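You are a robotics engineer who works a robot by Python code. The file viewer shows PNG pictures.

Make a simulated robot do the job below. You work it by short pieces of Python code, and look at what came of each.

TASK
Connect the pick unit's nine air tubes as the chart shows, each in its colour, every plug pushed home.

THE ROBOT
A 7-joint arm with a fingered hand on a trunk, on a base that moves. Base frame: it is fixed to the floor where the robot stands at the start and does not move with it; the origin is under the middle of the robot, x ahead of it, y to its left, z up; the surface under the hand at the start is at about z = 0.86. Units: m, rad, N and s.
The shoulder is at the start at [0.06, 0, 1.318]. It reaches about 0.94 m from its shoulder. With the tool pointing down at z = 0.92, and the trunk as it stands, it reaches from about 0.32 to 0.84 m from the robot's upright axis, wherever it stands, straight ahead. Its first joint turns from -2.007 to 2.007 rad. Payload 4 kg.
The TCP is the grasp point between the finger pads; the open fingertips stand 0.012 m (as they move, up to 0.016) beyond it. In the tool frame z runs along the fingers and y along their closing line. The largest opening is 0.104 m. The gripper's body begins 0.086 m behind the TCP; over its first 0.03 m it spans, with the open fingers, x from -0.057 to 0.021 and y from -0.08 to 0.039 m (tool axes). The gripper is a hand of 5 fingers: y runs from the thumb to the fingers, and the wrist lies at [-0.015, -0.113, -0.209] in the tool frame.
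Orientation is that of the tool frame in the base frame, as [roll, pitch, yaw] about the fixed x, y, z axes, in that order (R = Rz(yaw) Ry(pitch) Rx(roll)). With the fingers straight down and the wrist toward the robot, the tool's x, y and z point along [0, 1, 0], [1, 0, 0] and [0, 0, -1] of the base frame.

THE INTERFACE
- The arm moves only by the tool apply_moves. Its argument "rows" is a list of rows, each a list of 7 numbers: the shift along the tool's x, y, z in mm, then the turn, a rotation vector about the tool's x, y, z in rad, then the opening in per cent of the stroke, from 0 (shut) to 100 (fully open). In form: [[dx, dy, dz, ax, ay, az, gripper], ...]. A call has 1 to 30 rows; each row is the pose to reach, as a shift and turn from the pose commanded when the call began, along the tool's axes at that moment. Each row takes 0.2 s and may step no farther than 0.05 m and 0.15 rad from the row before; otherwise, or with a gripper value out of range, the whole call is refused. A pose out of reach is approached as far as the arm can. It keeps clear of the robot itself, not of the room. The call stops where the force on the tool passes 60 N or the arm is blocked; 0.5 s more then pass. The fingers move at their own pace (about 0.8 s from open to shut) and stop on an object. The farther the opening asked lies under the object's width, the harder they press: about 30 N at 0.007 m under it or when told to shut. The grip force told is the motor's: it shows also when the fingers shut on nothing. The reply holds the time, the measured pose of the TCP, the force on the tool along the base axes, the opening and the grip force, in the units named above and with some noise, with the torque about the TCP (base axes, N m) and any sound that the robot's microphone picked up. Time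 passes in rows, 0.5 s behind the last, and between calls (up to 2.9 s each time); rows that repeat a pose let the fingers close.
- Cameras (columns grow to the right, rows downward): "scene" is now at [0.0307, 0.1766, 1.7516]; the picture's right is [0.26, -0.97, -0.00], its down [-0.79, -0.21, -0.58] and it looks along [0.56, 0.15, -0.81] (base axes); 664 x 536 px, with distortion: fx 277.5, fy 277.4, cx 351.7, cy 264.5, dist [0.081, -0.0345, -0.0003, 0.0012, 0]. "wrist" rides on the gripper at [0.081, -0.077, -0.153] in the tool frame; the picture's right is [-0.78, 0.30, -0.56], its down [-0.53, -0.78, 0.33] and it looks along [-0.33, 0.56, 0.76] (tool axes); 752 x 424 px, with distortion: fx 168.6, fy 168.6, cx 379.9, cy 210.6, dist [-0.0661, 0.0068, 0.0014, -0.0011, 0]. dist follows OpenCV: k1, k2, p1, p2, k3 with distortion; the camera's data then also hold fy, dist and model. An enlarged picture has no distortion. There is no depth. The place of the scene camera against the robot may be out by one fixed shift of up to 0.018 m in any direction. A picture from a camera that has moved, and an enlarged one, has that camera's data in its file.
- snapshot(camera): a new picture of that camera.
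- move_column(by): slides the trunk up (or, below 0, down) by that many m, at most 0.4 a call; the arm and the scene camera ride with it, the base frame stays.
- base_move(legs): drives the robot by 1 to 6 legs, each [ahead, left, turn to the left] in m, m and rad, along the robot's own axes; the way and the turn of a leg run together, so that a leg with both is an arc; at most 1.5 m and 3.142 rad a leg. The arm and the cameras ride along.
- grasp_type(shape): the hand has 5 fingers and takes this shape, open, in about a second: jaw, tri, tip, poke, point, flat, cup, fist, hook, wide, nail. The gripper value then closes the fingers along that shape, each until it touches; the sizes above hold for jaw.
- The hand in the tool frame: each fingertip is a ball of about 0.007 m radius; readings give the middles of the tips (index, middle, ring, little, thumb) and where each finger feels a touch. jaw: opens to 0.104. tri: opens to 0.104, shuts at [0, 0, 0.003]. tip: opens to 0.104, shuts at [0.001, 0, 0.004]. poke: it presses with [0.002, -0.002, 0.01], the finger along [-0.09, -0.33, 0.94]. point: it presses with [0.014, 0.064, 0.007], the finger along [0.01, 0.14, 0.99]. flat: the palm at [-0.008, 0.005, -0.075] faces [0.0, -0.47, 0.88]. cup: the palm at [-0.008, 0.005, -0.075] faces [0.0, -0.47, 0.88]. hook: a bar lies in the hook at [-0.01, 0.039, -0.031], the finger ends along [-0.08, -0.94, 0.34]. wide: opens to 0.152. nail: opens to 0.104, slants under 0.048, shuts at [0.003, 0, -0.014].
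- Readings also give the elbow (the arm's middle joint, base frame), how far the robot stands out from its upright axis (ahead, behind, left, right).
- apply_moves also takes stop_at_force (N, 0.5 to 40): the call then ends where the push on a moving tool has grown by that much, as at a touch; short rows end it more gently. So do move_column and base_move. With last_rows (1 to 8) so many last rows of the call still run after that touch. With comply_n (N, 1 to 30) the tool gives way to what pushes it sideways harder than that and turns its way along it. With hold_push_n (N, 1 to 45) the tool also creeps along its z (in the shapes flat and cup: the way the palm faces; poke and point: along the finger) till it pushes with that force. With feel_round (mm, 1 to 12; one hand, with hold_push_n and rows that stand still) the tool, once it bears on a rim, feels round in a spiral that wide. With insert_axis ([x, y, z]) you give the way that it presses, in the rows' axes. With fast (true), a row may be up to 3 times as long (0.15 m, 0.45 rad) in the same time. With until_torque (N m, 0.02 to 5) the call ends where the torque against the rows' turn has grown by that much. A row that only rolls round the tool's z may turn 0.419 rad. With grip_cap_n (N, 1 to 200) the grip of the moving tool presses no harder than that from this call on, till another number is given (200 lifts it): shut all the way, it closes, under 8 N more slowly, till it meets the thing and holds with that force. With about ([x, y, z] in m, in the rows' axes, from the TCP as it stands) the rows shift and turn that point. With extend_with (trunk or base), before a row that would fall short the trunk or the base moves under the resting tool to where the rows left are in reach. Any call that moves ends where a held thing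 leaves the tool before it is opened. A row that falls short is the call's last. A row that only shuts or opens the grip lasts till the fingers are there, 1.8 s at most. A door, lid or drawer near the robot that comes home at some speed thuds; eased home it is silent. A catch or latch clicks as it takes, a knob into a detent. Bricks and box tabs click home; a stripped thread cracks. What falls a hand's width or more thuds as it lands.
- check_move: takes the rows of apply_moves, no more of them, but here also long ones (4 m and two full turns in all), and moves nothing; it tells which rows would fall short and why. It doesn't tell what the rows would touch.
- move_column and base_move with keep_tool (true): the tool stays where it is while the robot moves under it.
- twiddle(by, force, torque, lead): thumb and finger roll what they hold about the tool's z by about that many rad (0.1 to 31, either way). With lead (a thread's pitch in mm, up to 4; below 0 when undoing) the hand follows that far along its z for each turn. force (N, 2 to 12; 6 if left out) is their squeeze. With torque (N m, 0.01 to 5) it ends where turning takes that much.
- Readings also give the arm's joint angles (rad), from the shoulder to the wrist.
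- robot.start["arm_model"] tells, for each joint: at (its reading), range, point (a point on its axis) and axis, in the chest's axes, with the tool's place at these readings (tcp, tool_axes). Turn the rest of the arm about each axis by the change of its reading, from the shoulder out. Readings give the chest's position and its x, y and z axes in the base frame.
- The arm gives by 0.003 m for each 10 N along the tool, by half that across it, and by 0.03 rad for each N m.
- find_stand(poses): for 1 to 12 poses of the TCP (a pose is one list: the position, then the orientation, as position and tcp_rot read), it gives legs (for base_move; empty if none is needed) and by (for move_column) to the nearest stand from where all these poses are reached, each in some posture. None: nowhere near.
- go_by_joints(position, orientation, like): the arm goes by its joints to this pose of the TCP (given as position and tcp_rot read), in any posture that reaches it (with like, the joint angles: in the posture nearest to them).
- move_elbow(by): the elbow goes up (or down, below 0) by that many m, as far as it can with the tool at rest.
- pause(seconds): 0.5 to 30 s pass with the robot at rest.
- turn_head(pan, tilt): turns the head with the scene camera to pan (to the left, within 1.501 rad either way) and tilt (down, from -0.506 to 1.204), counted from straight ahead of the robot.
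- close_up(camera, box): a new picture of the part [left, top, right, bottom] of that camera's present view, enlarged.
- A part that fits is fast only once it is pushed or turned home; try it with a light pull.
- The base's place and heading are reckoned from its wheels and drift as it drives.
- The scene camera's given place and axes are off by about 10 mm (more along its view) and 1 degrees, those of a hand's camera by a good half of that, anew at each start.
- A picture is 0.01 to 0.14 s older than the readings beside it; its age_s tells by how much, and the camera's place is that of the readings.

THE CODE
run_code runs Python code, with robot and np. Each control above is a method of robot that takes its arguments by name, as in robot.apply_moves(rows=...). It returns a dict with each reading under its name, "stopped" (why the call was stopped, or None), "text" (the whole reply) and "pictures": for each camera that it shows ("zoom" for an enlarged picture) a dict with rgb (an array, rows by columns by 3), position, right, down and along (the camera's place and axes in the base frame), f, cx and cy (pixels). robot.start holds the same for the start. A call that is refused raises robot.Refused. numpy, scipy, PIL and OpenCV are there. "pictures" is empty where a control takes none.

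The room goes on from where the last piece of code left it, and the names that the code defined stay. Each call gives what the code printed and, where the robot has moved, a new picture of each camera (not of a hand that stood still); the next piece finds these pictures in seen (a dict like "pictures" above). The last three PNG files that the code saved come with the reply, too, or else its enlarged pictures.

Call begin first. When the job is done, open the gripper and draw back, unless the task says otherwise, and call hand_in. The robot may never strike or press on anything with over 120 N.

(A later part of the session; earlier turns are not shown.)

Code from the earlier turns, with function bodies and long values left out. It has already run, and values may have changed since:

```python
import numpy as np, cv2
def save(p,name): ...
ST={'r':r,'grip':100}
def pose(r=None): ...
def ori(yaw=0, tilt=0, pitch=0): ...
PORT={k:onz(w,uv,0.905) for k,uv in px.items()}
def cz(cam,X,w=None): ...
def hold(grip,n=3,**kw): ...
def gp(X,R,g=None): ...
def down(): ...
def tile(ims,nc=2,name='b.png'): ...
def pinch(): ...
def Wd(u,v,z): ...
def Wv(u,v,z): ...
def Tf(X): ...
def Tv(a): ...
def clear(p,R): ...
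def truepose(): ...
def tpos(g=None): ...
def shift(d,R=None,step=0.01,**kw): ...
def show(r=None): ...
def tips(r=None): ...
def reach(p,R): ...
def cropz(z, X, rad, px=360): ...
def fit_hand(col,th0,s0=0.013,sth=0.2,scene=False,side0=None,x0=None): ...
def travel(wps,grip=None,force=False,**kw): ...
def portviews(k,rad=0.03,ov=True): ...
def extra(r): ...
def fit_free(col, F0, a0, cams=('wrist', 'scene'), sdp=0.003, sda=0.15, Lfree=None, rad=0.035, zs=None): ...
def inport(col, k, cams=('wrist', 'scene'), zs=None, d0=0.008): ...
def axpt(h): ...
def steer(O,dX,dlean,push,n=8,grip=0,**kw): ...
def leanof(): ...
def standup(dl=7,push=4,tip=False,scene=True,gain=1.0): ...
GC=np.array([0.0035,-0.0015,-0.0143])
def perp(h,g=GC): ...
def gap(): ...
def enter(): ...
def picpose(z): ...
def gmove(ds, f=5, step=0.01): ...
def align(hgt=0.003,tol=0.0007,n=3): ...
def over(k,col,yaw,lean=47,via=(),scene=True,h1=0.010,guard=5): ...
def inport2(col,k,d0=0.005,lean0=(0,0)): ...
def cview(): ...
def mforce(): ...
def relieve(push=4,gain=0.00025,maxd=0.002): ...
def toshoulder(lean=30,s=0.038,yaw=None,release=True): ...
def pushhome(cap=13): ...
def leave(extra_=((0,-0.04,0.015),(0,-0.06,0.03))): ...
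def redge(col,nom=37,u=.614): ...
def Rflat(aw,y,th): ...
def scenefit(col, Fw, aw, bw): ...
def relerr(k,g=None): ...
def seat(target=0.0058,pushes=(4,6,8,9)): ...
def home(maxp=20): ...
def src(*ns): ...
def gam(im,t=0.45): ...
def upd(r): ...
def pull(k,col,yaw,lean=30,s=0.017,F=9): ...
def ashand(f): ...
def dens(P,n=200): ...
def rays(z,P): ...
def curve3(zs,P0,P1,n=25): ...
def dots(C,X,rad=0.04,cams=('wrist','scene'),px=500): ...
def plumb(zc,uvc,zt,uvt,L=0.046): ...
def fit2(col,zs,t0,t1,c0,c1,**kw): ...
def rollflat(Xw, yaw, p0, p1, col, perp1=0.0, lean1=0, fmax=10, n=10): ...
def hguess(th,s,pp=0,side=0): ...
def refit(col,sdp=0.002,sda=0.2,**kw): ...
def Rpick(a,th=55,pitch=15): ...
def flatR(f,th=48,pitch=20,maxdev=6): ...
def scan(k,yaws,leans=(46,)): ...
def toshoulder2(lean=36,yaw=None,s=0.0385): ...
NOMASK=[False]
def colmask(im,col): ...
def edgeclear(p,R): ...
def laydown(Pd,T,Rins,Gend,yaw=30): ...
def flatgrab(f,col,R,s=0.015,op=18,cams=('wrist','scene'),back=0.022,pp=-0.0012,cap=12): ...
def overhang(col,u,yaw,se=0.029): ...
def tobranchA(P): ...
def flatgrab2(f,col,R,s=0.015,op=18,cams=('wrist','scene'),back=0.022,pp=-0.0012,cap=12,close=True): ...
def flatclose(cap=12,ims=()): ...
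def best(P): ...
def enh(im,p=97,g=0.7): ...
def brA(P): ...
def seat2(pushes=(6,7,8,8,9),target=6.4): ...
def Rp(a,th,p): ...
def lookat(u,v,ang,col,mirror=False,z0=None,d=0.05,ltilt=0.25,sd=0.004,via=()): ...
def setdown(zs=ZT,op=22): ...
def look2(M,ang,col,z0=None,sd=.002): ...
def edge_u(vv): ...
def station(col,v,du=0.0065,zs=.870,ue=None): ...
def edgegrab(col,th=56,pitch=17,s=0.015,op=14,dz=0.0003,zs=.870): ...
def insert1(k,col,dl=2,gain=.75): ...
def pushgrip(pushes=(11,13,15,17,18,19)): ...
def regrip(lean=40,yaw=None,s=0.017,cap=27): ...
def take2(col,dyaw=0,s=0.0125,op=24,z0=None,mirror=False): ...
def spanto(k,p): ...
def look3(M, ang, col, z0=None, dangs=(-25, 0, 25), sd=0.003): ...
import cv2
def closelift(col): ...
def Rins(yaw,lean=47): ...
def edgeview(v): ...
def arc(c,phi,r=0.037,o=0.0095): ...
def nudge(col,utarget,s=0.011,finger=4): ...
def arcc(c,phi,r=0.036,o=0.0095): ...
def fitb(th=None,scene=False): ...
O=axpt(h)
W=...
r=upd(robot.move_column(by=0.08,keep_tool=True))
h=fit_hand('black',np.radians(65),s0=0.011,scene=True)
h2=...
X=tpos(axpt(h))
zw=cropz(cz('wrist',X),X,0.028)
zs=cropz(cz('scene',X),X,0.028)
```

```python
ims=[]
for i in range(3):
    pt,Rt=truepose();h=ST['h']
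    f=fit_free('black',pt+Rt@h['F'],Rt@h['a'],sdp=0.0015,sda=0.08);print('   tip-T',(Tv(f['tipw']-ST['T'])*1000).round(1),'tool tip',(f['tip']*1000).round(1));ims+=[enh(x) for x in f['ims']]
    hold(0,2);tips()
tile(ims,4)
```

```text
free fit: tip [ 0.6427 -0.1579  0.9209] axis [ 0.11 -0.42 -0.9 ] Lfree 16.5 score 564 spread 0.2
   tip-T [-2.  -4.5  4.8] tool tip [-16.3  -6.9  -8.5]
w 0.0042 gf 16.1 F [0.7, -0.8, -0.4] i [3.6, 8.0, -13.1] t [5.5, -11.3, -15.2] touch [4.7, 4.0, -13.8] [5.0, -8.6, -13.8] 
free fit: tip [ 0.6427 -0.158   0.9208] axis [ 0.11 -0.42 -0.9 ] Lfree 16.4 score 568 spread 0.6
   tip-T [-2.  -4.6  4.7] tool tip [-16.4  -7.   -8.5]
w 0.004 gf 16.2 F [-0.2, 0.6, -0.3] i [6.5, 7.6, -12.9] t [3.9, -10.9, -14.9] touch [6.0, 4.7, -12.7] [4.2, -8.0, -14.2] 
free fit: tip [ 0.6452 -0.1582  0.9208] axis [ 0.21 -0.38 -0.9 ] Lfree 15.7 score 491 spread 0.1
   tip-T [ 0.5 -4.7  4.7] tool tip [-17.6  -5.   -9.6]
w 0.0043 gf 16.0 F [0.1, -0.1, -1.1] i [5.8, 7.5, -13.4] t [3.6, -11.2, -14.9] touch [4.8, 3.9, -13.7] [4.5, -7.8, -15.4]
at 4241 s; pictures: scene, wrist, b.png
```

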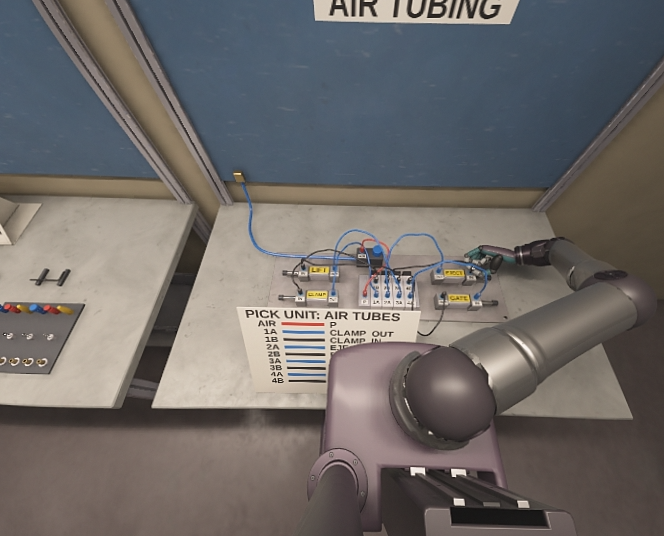

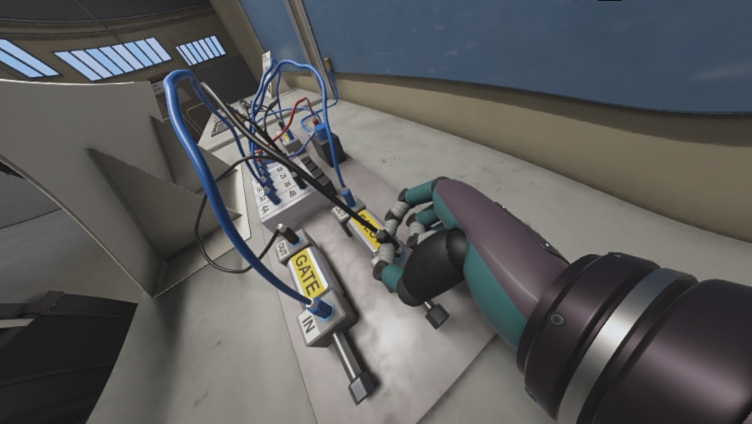

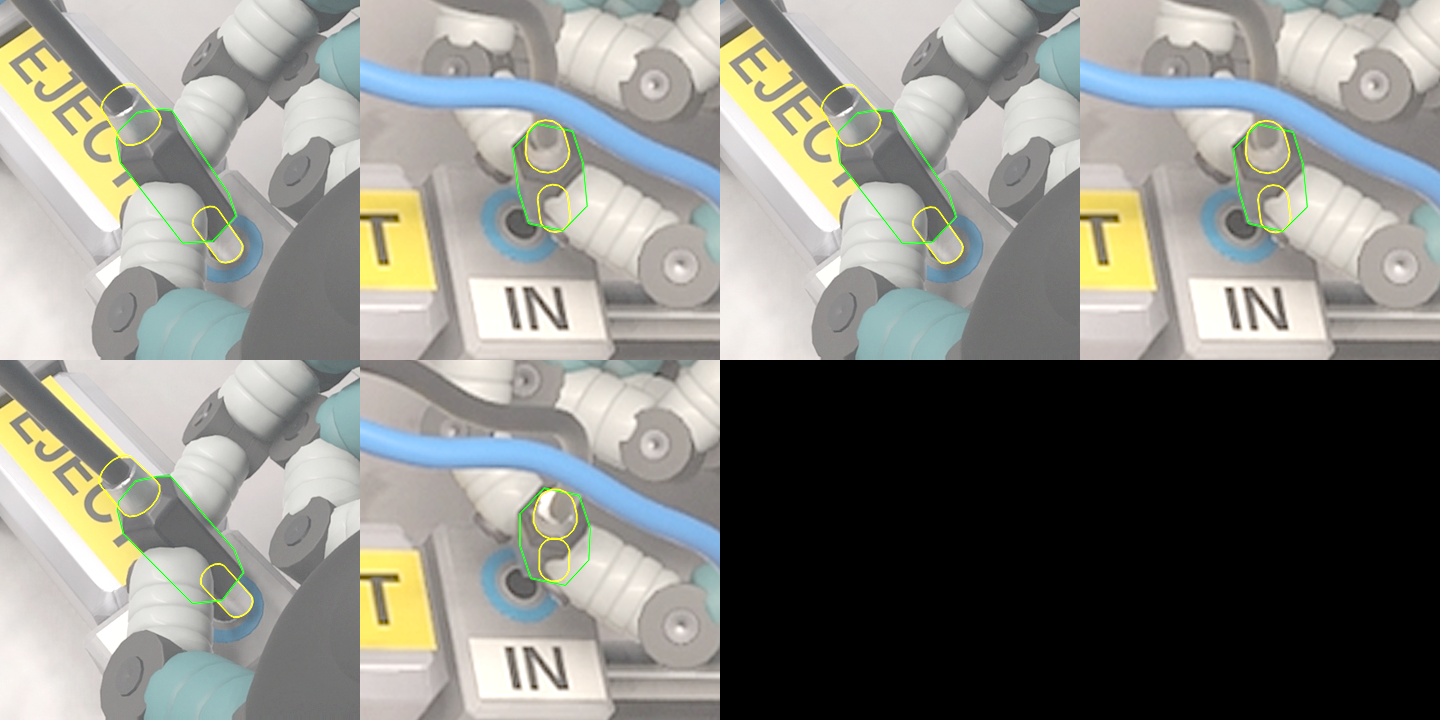

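```python
def freeh(ims=None):
    pt,Rt=truepose();h=ST['h'];f=fit_free('black',pt+Rt@h['F'],Rt@h['a'],sdp=0.002,sda=0.1)
    h=dict(h);h.update(F=f['F'],a=f['a'],b=f['b'],tip=f['tip'],th=float(np.arctan2(-f['a'][0],f['a'][2])),s=float((f['F']-pinch())@f['a']));ST['h']=h
    e=Tv(f['tipw']-ST['T'])*1000;print('  th %.1f s %.1f incl %.1f tip-T'%(np.degrees(h['th']),h['s']*1000,np.degrees(np.arccos(-f['aw'][2]))),e.round(1),'F',Tv(mforce()).round(1),'w %.1f'%(ST['r']['gripper_width']*1000))
    if ims is not None: ims+=[enh(x) for x in f['ims']]
    return e
ims=[]
shift(Wv(0.0008,0.0046,-0.002),step=0.002,stop_at_force=3);e=freeh(ims)
if np.linalg.norm(e[:2])>1.2 and np.linalg.norm(e[:2])<5:
    shift(Wv(-e[0]*0.0007,-e[1]*0.0007,0),step=0.002,stop_at_force=3)
r=shift(np.array([0,0,-0.003-e[2]*0.001]),step=0.001,stop_at_force=3);print((r['stopped'] or '')[:20])
r=hold(0,3,hold_push_n=3,insert_axis=down());e=freeh(ims);tips();tile(ims+[enh(i) for i in portviews('EI')],4)
```

```text
free fit: tip [ 0.6484 -0.15    0.9179] axis [ 0.26 -0.26 -0.93] Lfree 14.6 score 476 spread 3.4
  th 68.5 s 11.9 incl 21.7 tip-T [3.7 3.4 1.8] F [-0.2 -0.3  0.9] w 4.3
stopped in row 5: th
free fit: tip [ 0.6448 -0.1529  0.9147] axis [ 0.17 -0.37 -0.91] Lfree 15.9 score 541 spread 0.3
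  th 70.6 s 10.6 incl 24.1 tip-T [ 0.1  0.5 -1.3] F [ 0.  -0.1  0.8] w 5.1
w 0.0051 gf 16.2 F [-0.5, 0.3, 0.0] i [4.4, 7.6, -13.5] t [6.2, -12.4, -15.2] touch [4.4, 2.5, -13.6] [6.2, -8.0, -15.7]
at 4245 s; pictures: scene, wrist, b.png
```

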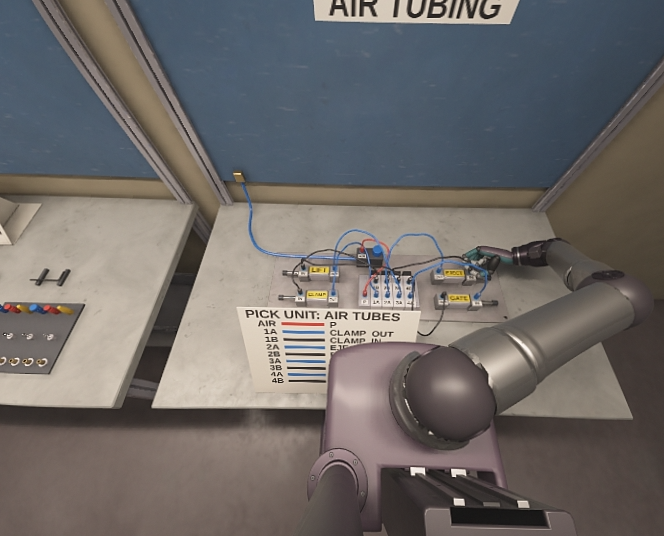

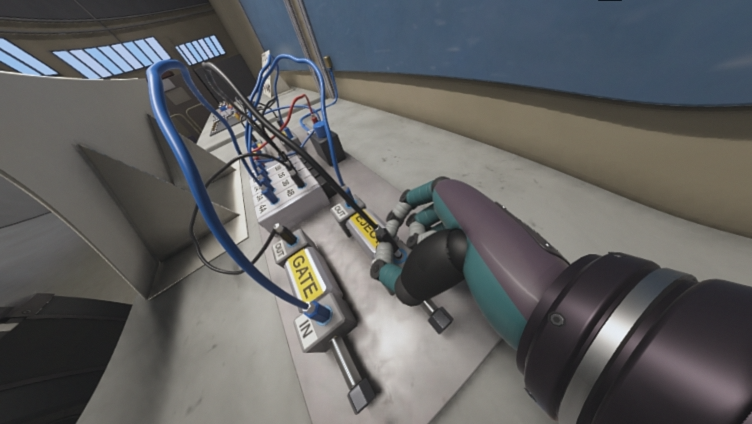

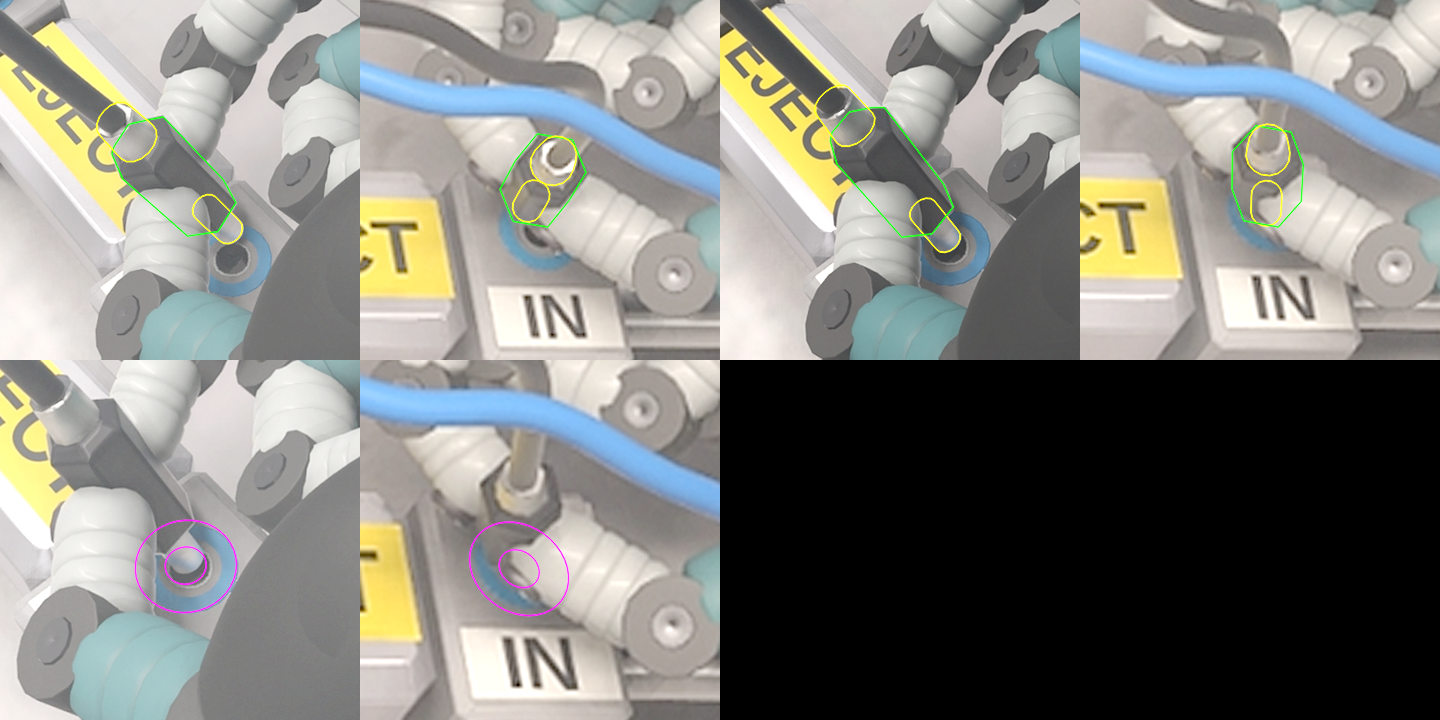

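```python
print(ST['r']['time_s']); show(); ims=[]
r=hold(0,5,hold_push_n=3.5,insert_axis=down());e=freeh(ims);tips()
tile(ims+[enh(i) for i in portviews('EI')],4)
```

```text
4245.0
G [ 0.6458 -0.1428  0.9342] F [-0.5, 0.3, 0.0] elbow [ 0.399 -0.21   1.271] arm-chart 0.175 q [1.101, 1.646, 0.665, 0.819, 0.04, 1.435, -1.243] 
free fit: tip [ 0.6448 -0.1533  0.9138] axis [ 0.15 -0.42 -0.9 ] Lfree 15.3 score 576 spread 0.2
  th 72.6 s 11.3 incl 26.4 tip-T [ 0.1  0.1 -2.3] F [-0.5  0.1  2.3] w 5.2
w 0.0052 gf 16.2 F [-1.9, 0.1, 4.0] i [6.1, 7.7, -14.1] t [7.3, -12.5, -14.4] touch [6.1, 4.6, -14.1] [7.2, -9.4, -15.2]
at 4247 s; pictures: scene, wrist, b.png
```

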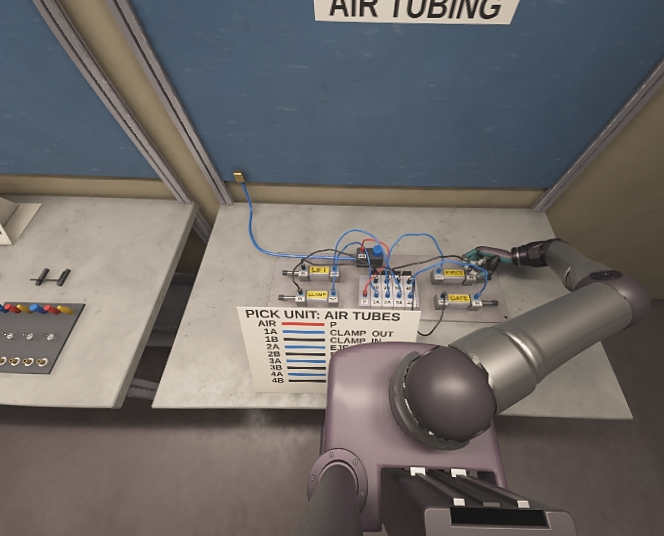

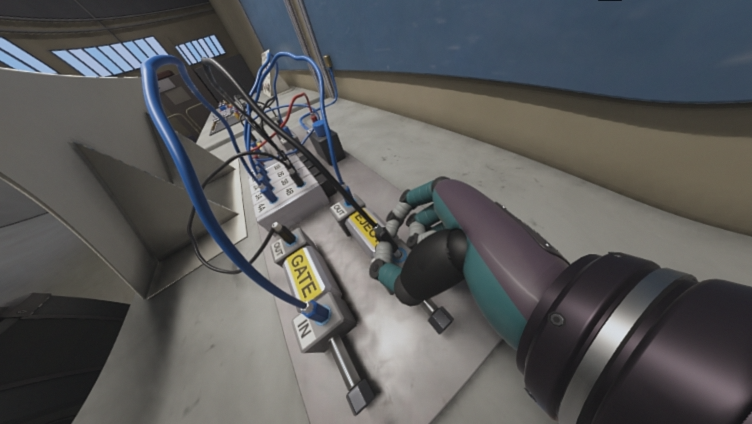

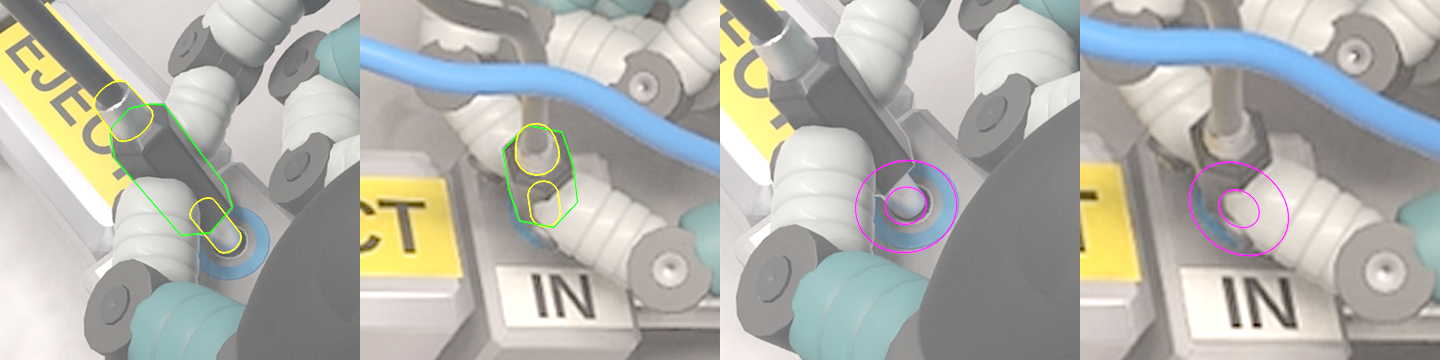

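```python
ims=[]
e=freeh(ims)
h=standup(dl=1,push=3.5,gain=.5,tip=True)
e=freeh(ims)
tile(ims,4)
```

```text
free fit: tip [ 0.6449 -0.1533  0.9137] axis [ 0.16 -0.42 -0.9 ] Lfree 15.2 score 578 spread 0.3
  th 72.7 s 11.3 incl 26.4 tip-T [ 0.2  0.1 -2.3] F [-0.5  0.1  2.3] w 5.2
steer [ 1.8 -4.9  0. ]
None []
hand fit: s 11.7 theta 64.3 side -6.1 roll 0.7 off [-0.1 -0.  -0.3] tip [-15.5  -4.7  -4.5] score 771 spread 0.4mm [ 0.2 -0.1]
 lean 46.0 plug axis [ 0.106 -0.31  -0.945] incl 19.1 tip-T [ 0.9 -0.9 -3.7] O-T [-1.6  6.5 18.6] F [-2.7  3.7  4.7] unit 0.01
free fit: tip [ 0.6457 -0.154   0.9122] axis [ 0.11 -0.31 -0.95] Lfree 14.8 score 532 spread 0.1
  th 64.2 s 11.7 incl 19.0 tip-T [ 1.  -0.5 -3.9] F [-2.2  4.1  4.9] w 5.1
at 4249 s; pictures: scene, wrist, b.png
```

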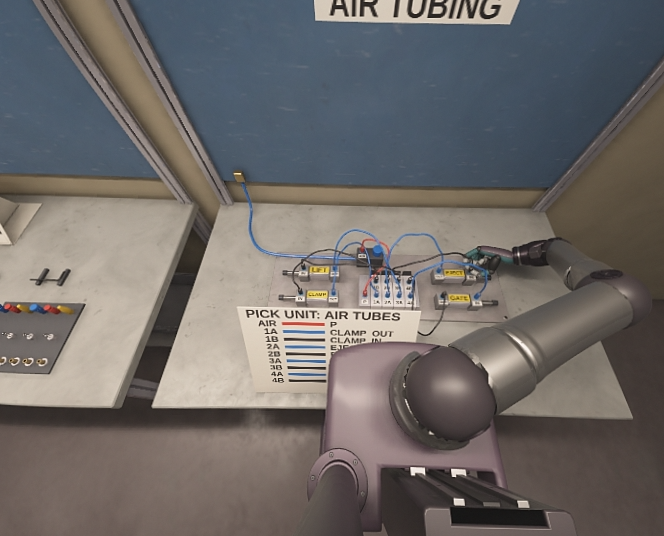

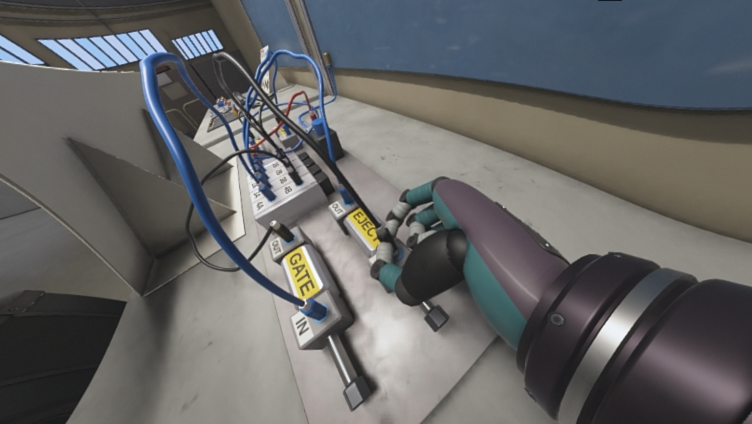

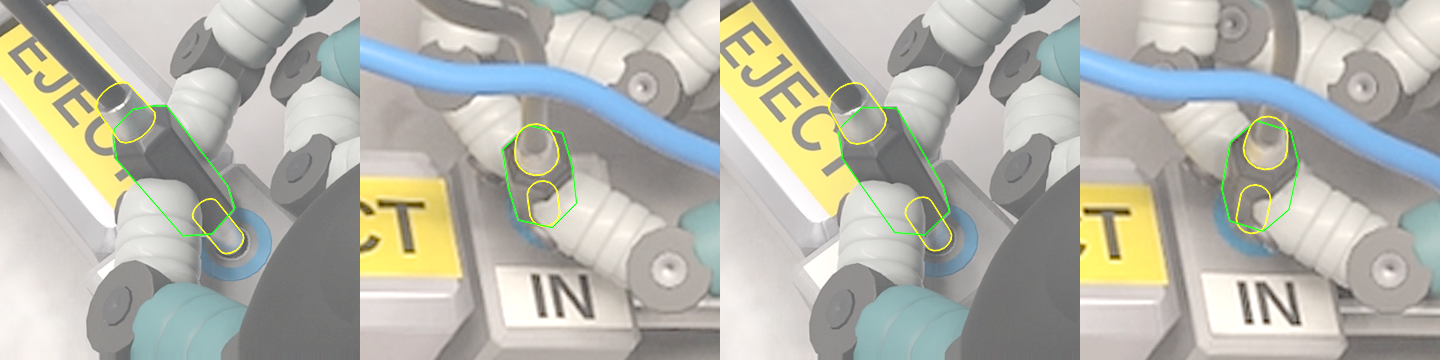

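```python
ims=[]
h=standup(dl=2,push=4,gain=.45,tip=True)
e=freeh(ims)
tile(ims+portviews('EI'),4)
```

```text
steer [ 1.1 -3.3  0. ]
None []
hand fit: s 12.2 theta 59.9 side -5.1 roll 1.2 off [-0.1  0.2 -0.1] tip [-15.   -4.   -2.8] score 723 spread 0.9mm [-0.2 -0.6]
 lean 44.2 plug axis [ 0.093 -0.266 -0.96 ] incl 16.4 tip-T [ 0.9 -0.  -3.1] O-T [-1.3  6.4 20.1] F [-3.3  6.8  6.4] unit 0.011
free fit: tip [ 0.6448 -0.1536  0.9129] axis [ 0.07 -0.27 -0.96] Lfree 14.2 score 499 spread 0.1
  th 59.4 s 12.3 incl 16.2 tip-T [ 0.  -0.2 -3.2] F [-2.8  6.4  4.6] w 4.6
at 4251 s; pictures: scene, wrist, b.png
```

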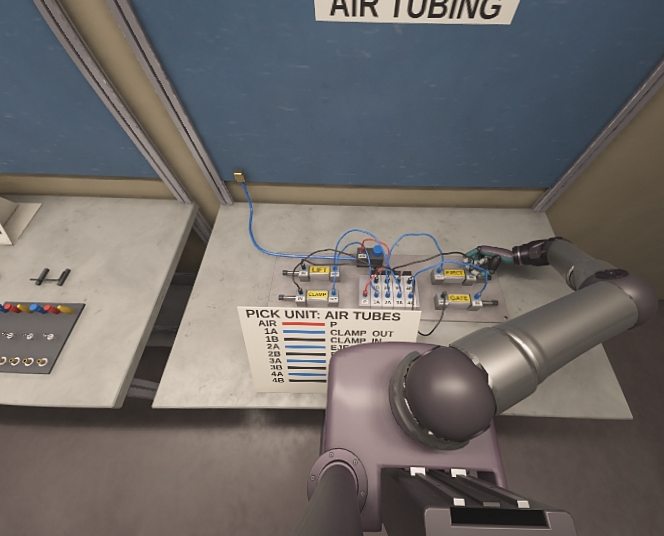

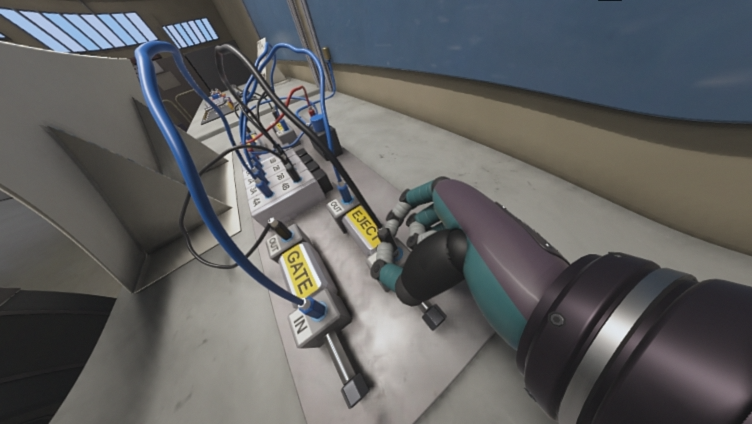

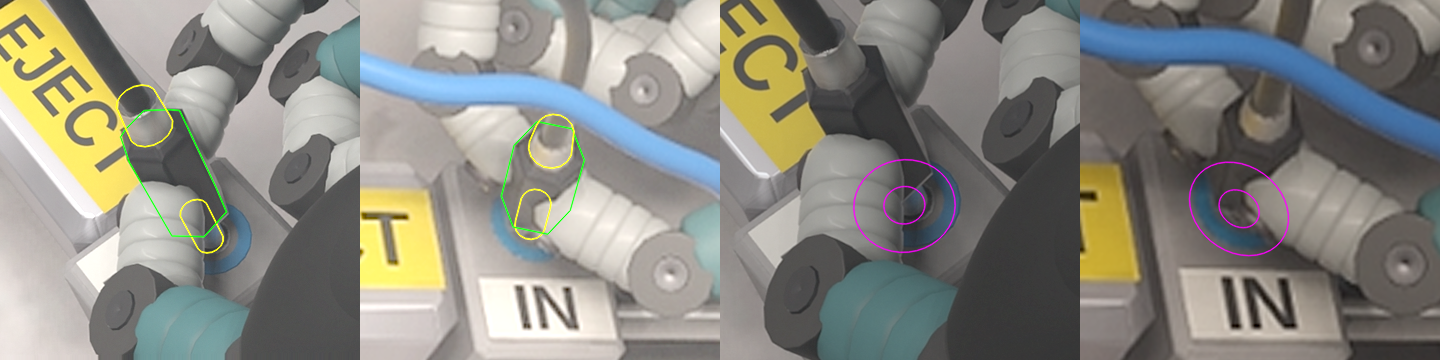

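```python
tips()
print(ST['r']['fingertips'],ST['r']['touch'])
p,R=pose();h=ST['h']
from scipy.spatial.transform import Rotation as Rot
tipw=p+R@h['tip']
for dl in (0,4,8,12,16):
    Rn=R@Rot.from_rotvec([0,np.radians(dl),0]).as_matrix()
    pn=tipw-Rn@h['tip']
    print(dl,Tv(Rn@h['a']).round(2),clear(pn,Rn))
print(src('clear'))
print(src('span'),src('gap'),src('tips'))
```

```text
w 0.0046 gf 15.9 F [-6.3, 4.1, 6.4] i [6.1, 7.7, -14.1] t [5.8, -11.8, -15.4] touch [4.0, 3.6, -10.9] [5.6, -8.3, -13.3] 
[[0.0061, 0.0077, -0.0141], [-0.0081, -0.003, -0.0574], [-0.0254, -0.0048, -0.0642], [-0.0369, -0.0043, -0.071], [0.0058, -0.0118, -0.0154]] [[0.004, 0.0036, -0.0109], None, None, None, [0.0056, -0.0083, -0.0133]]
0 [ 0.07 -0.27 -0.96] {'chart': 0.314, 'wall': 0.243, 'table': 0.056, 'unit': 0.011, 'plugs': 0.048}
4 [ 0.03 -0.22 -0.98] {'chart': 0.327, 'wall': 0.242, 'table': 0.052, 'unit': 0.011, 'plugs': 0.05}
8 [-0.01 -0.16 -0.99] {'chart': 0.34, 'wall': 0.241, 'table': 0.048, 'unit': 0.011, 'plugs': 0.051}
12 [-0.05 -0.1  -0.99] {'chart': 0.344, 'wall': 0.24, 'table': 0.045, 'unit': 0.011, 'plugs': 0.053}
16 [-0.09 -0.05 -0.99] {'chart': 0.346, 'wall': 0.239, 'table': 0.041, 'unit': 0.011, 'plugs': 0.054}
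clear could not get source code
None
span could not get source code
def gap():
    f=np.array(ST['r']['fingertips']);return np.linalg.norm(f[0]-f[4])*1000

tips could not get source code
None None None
at 4251 s; pictures: none, as the robot has not moved
```

```python
def rot_tip(ang_deg,push=4,relief=0.0002,n=5,check=True):
    pt,Rt=truepose();p,R=pose();h=ST['h'];aw=Rt@h['a']
    ax=np.cross(aw,[0,0,-1.]);inc=np.arcsin(np.linalg.norm(ax));ax/=np.linalg.norm(ax)
    rv=R.T@ax*min(np.radians(ang_deg),inc)
    f=mforce();d=np.array([f[0],f[1],0]);d*=relief*max(0,1-2.0/max(np.linalg.norm(d),1e-6));dt=R.T@d*1000
    rows=[[*(dt*i/n).tolist(),*(rv*i/n).tolist(),0] for i in range(1,n+1)]
    if check:
        Rn=R@Rot.from_rotvec(rv).as_matrix();pn=p+R@h['tip']-Rn@h['tip']
        c=robot.check_move(rows=[[*(R.T@(pn-p)*1000).tolist(),*rv.tolist(),0]]);print(c['text'][:300])
    r=upd(robot.apply_moves(rows=rows,about=h['tip'].tolist(),hold_push_n=push,insert_axis=down()))
    print(r['stopped'],extra(r));hold(0,2,hold_push_n=push+0.5,insert_axis=down())
ims=[]
rot_tip(7)
e=freeh(ims);tips()
tile(ims+portviews('EI'),4)
```

```text
every row is in reach
fingertips at the last pose, as now bent (base frame): [[0.636, 0.213, 0.935], [0.671, 0.186, 0.952], [0.685, 0.177, 0.943], [0.696, 0.172, 0.938], [0.629, 0.195, 0.935]]
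None []
free fit: tip [ 0.6445 -0.1538  0.9103] axis [-0.04 -0.06 -1.  ] Lfree 17.4 score 526 spread 0.7
  th 52.5 s 9.5 incl 4.2 tip-T [-0.2 -0.4 -5.7] F [-2.1  5.5  4.1] w 4.4
w 0.0044 gf 15.9 F [-3.6, 4.1, 4.2] i [3.7, 8.1, -12.5] t [5.4, -10.3, -14.6] touch [2.2, 2.8, -10.8] [3.2, -7.8, -12.8]
at 4253 s; pictures: scene, wrist, b.png
```

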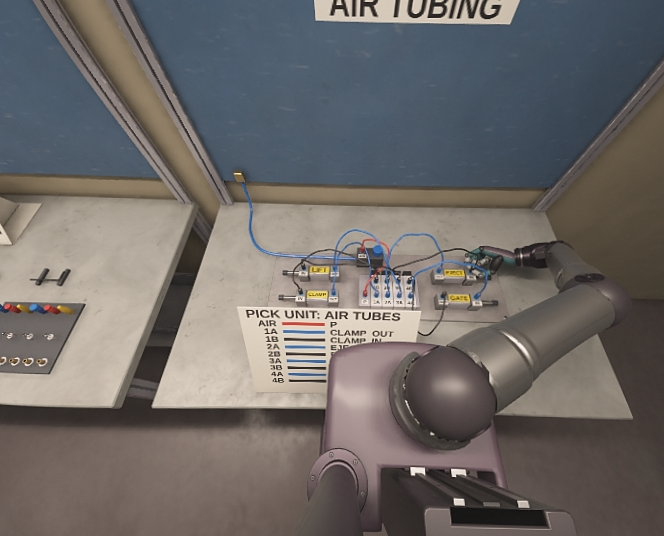

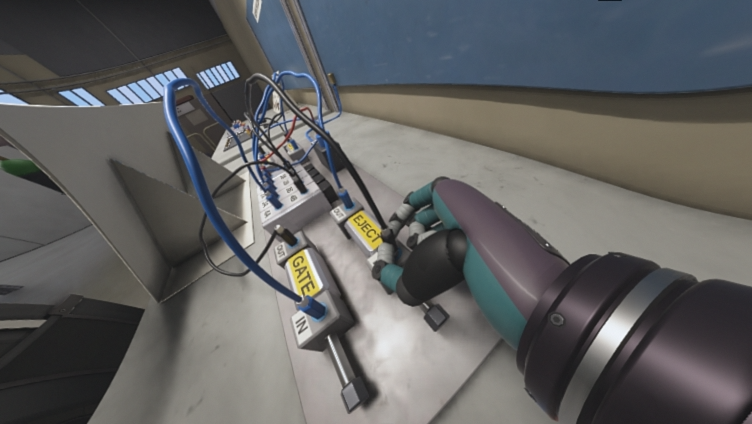

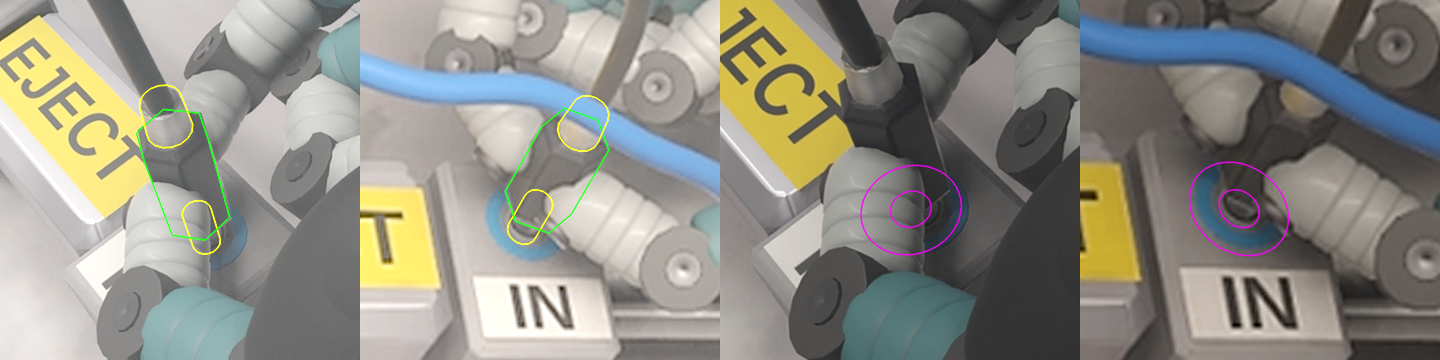

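```python
ims=[]
for p_ in (5,6,7):
    f=mforce();d=np.array([f[0],f[1],0]);d*=0.00018*max(0,1-1.0/max(np.linalg.norm(d),1e-6))
    r=steer(axpt(ST['h']),d,0,p_,n=3);r=hold(0,2,hold_push_n=p_,insert_axis=down());e=Tv(tpos(ST['h']['tip'])-ST['T'])*1000
    print(p_,Tv(mforce()).round(1),'gap %.1f'%gap(),e.round(1),extra(r));tips()
    if gap()<17.5: break
e=freeh(ims)
tile(ims+portviews('EI'),4)
```

```text
5 [-2.6  4.2  4.2] gap 20.1 [-2.4 -0.8 -4.9] []
w 0.0042 gf 15.7 F [-4.6, 2.9, 5.2] i [3.7, 8.1, -12.5] t [4.3, -11.8, -15.3] touch [2.2, 2.5, -11.4] [2.4, -7.7, -13.2] 
6 [-3.2  3.8  4.8] gap 20.1 [-2.4  0.9 -5.9] []
w 0.0042 gf 15.5 F [-4.8, 1.1, 4.6] i [3.7, 8.1, -12.5] t [4.3, -11.8, -15.3] touch [2.1, 3.4, -10.8] [3.1, -7.8, -13.0] 
7 [-3.3  3.1  6.4] gap 19.4 [-3.5 -0.3 -6.1] []
w 0.0048 gf 15.7 F [-3.9, 1.1, 6.7] i [3.6, 7.6, -14.9] t [3.4, -11.8, -14.3] touch [2.2, 2.8, -12.4] [2.6, -8.1, -13.7] 
free fit: tip [ 0.6446 -0.1541  0.9093] axis [ 0.06 -0.09 -0.99] Lfree 16.6 score 555 spread 0.8
  th 57.0 s 10.0 incl 6.2 tip-T [-0.1 -0.7 -6.8] F [-3.3  3.1  6.4] w 4.8
at 4258 s; pictures: scene, wrist, b.png
```

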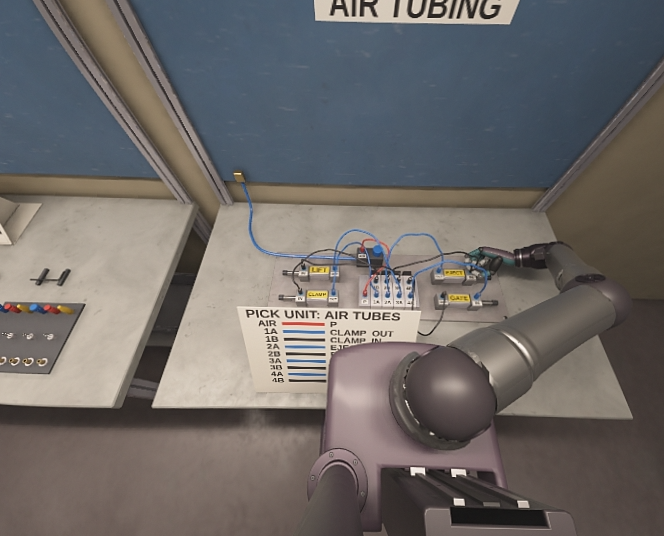

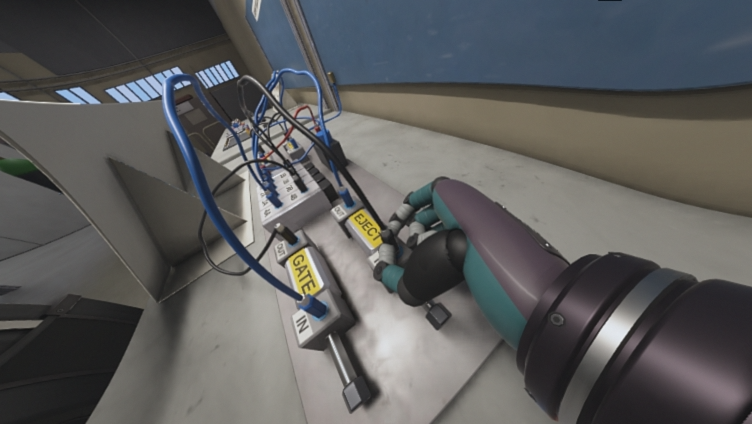

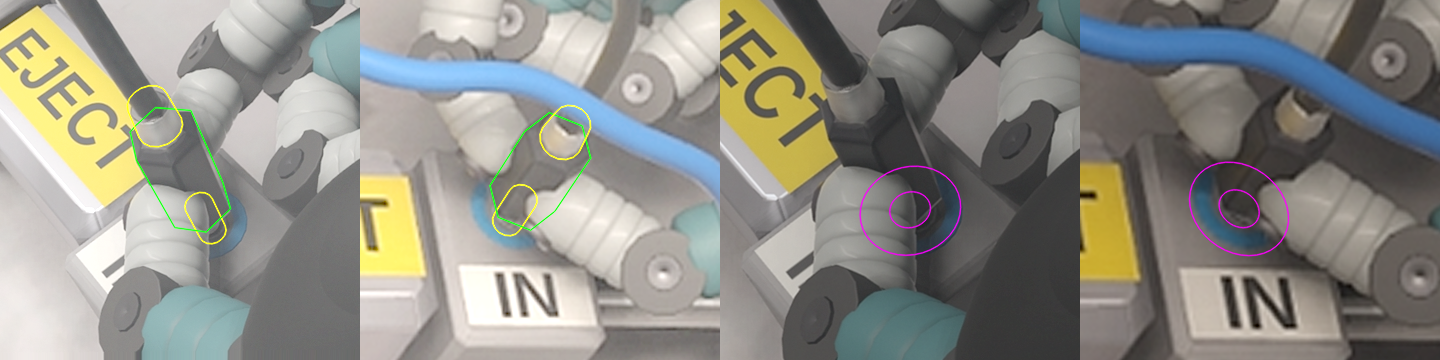

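```python
ims=[]
for p_ in (8,9):
    r=hold(0,4,hold_push_n=p_,insert_axis=down());e=Tv(tpos(ST['h']['tip'])-ST['T'])*1000
    print(p_,Tv(mforce()).round(1),'gap %.1f'%gap(),e.round(1),extra(r));tips()
    if gap()<18.5: break
e=freeh(ims)
f=inport('black','EI',d0=0.0065)
print(clear(*pose()))
tile(ims+f['ims'],4)
```

```text
8 [-3.2  3.   7.1] gap 19.4 [ 0.1 -0.  -6.8] []
w 0.0049 gf 15.9 F [-5.0, 1.4, 7.6] i [3.6, 7.6, -14.9] t [3.4, -11.8, -14.3] touch [2.5, 3.1, -12.9] [2.8, -7.4, -13.2] 
9 [-3.7  3.7  8.6] gap 19.4 [ 0.1 -0.  -6.9] []
w 0.0048 gf 15.4 F [-4.5, 1.8, 8.3] i [3.6, 7.6, -14.9] t [3.4, -11.8, -14.3] touch [1.6, 3.3, -11.8] [2.0, -8.6, -13.6] 
free fit: tip [ 0.6476 -0.1568  0.9096] axis [ 0.12 -0.16 -0.98] Lfree 16.5 score 476 spread 0.2
  th 62.3 s 10.5 incl 11.5 tip-T [ 2.8 -3.4 -6.4] F [-3.7  3.7  8.6] w 4.8
EI depth 4.9 mm, top leans u -3.0 v 4.0 deg, roll -5, off [ 0.4 -0.2] score 605
{'chart': 0.337, 'wall': 0.242, 'table': 0.047, 'unit': 0.006, 'plugs': 0.05}
at 4260 s; pictures: scene, wrist, b.png
```

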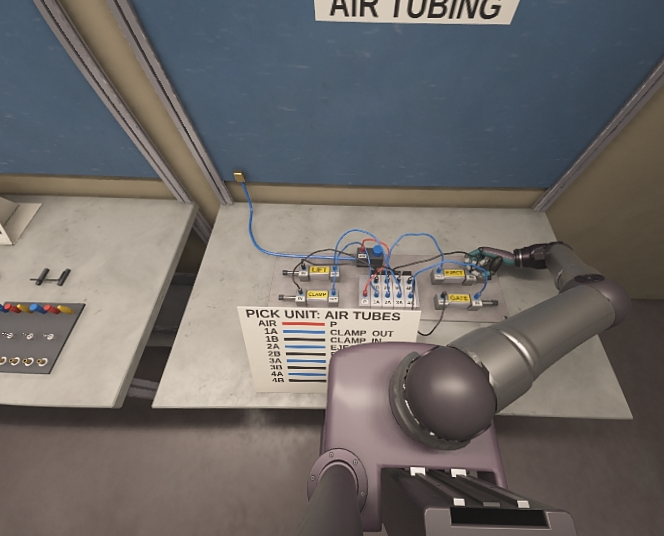

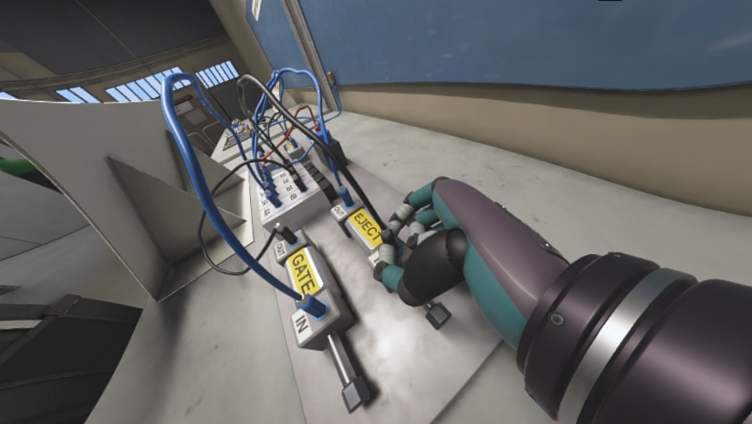

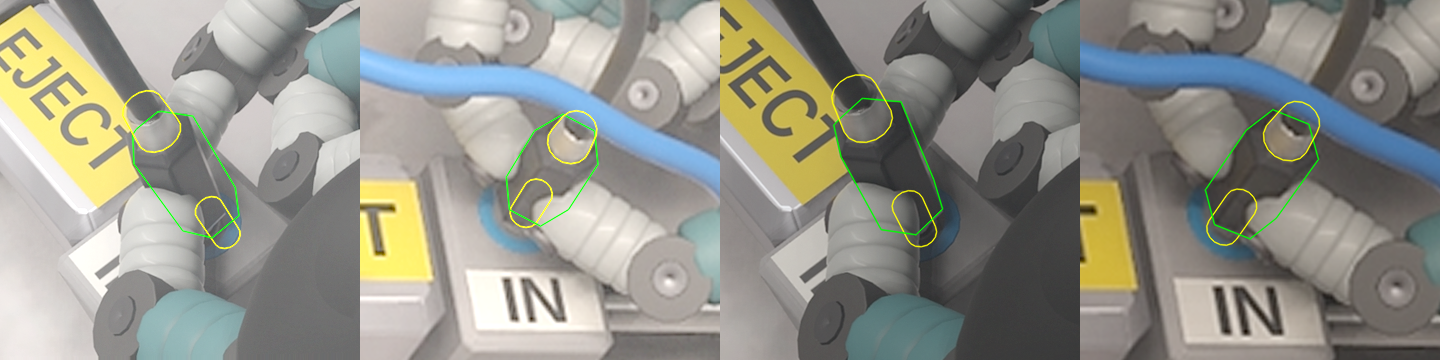

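```python
f=inport('black','EI',d0=0.005)
pt,Rt=truepose();h=dict(ST['h']);h.update(F=Rt.T@(f['Fw']-pt),a=Rt.T@f['aw']);h['tip']=h['F']+0.012*h['a'];h['s']=float((h['F']-pinch())@h['a']);ST['h']=h
print('lean',leanof(),'s',h['s'],axpt(h),h['tip'])
r=steer(axpt(h),Wv(0.0005,-0.0007,0),np.radians(-5),6,n=4);r=hold(0,3,hold_push_n=7,insert_axis=down())
print(leanof(),Tv(mforce()).round(1),'gap %.1f'%gap(),extra(r));tips()
f=inport('black','EI',d0=0.0055);print(clear(*pose()))
tile(f['ims']+portviews('EI'),4)
```

```text
EI depth 5.0 mm, top leans u -3.1 v 4.1 deg, roll -6, off [ 0.4 -0.2] score 605
lean 50.800653301378055 s 0.00982450280376792 [ 0.0026 -0.0028 -0.016 ] [-0.0155 -0.0039 -0.0038]
55.6024950806092 [-3.3  1.6  6.1] gap 19.4 []
w 0.0047 gf 16.1 F [-3.2, -1.3, 6.4] i [3.6, 7.6, -14.9] t [3.4, -11.8, -14.3] touch [2.0, 2.4, -11.7] [1.9, -8.5, -12.9] 
EI depth 5.6 mm, top leans u -0.9 v 0.2 deg, roll -8, off [ 0.8 -0.4] score 562
{'chart': 0.345, 'wall': 0.242, 'table': 0.042, 'unit': 0.007, 'plugs': 0.051}
at 4262 s; pictures: scene, wrist, b.png
```

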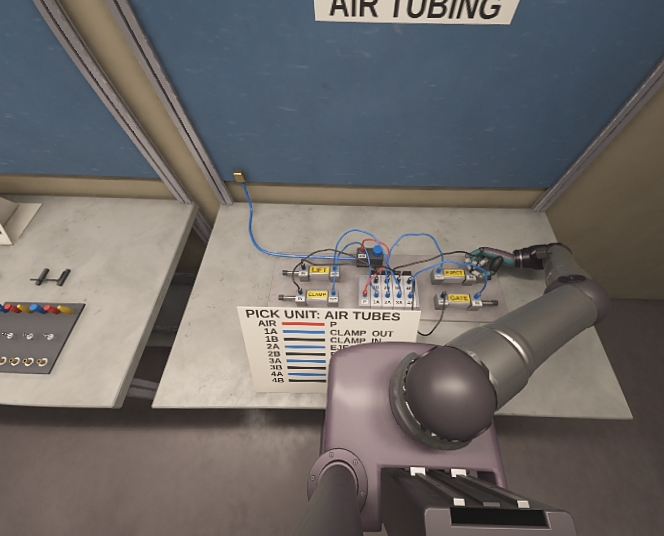

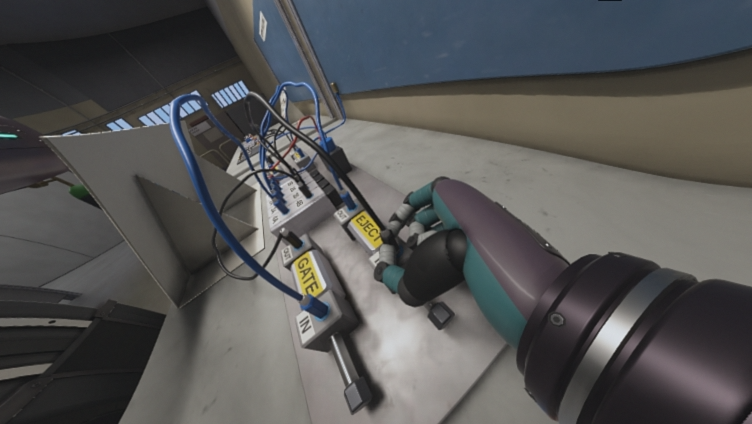

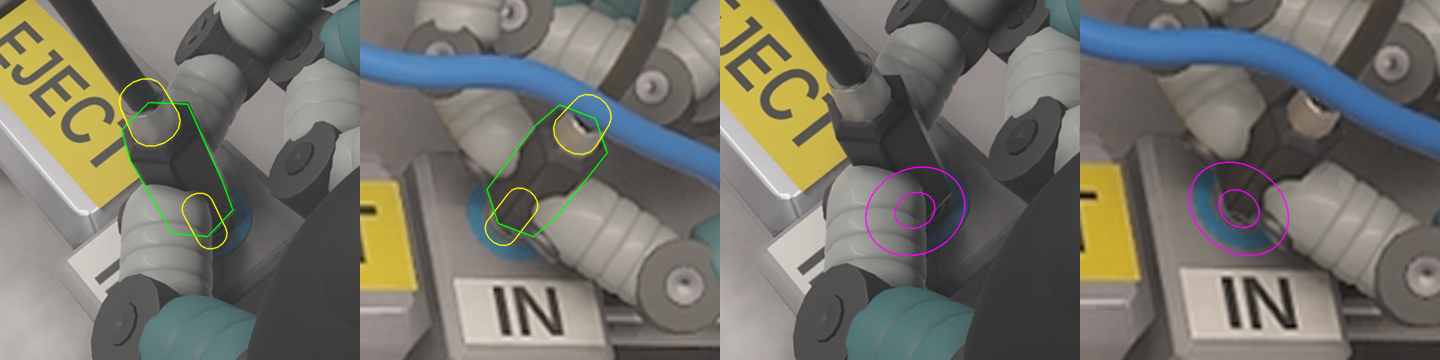

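```python
for p_ in (8,9,10):
    f_=mforce();d=np.array([f_[0],f_[1],0]);d*=0.00012*max(0,1-1.5/max(np.linalg.norm(d),1e-6))
    r=steer(axpt(ST['h']),d,0,p_,n=3);r=hold(0,2,hold_push_n=p_,insert_axis=down());e=Tv(tpos(ST['h']['tip'])-ST['T'])*1000
    print(p_,Tv(mforce()).round(1),'gap %.1f'%gap(),e.round(1),extra(r));tips()
    if gap()<18.5: break
f=inport('black','EI',d0=0.0065);print(clear(*pose()))
tile(f['ims']+portviews('EI'),4)
```

```text
8 [-3.8  1.6  8. ] gap 19.4 [-0.4  0.1 -8.1] []
w 0.0047 gf 16.3 F [-3.6, 0.1, 6.8] i [3.6, 7.6, -14.9] t [3.4, -11.8, -14.3] touch [2.3, 2.3, -12.1] [2.5, -7.3, -13.3] 
9 [-3.5  2.3  7.7] gap 19.4 [-0.4  0.2 -8.4] []
w 0.0048 gf 16.0 F [-3.5, -0.5, 8.8] i [3.6, 7.6, -14.9] t [3.4, -11.8, -14.3] touch [1.8, 2.7, -11.5] [1.8, -7.6, -13.1] 
10 [-2.9  2.2  9.1] gap 19.4 [-0.7  1.5 -7.4] []
w 0.0051 gf 16.3 F [-3.4, 0.1, 8.6] i [3.6, 7.6, -14.9] t [3.4, -11.8, -14.3] touch [1.0, 3.5, -11.6] [1.4, -7.5, -14.5] 
EI depth 5.0 mm, top leans u -2.2 v 0.7 deg, roll -6, off [0.3 0.1] score 611
{'chart': 0.345, 'wall': 0.243, 'table': 0.041, 'unit': 0.005, 'plugs': 0.05}
at 4267 s; pictures: scene, wrist, b.png
```

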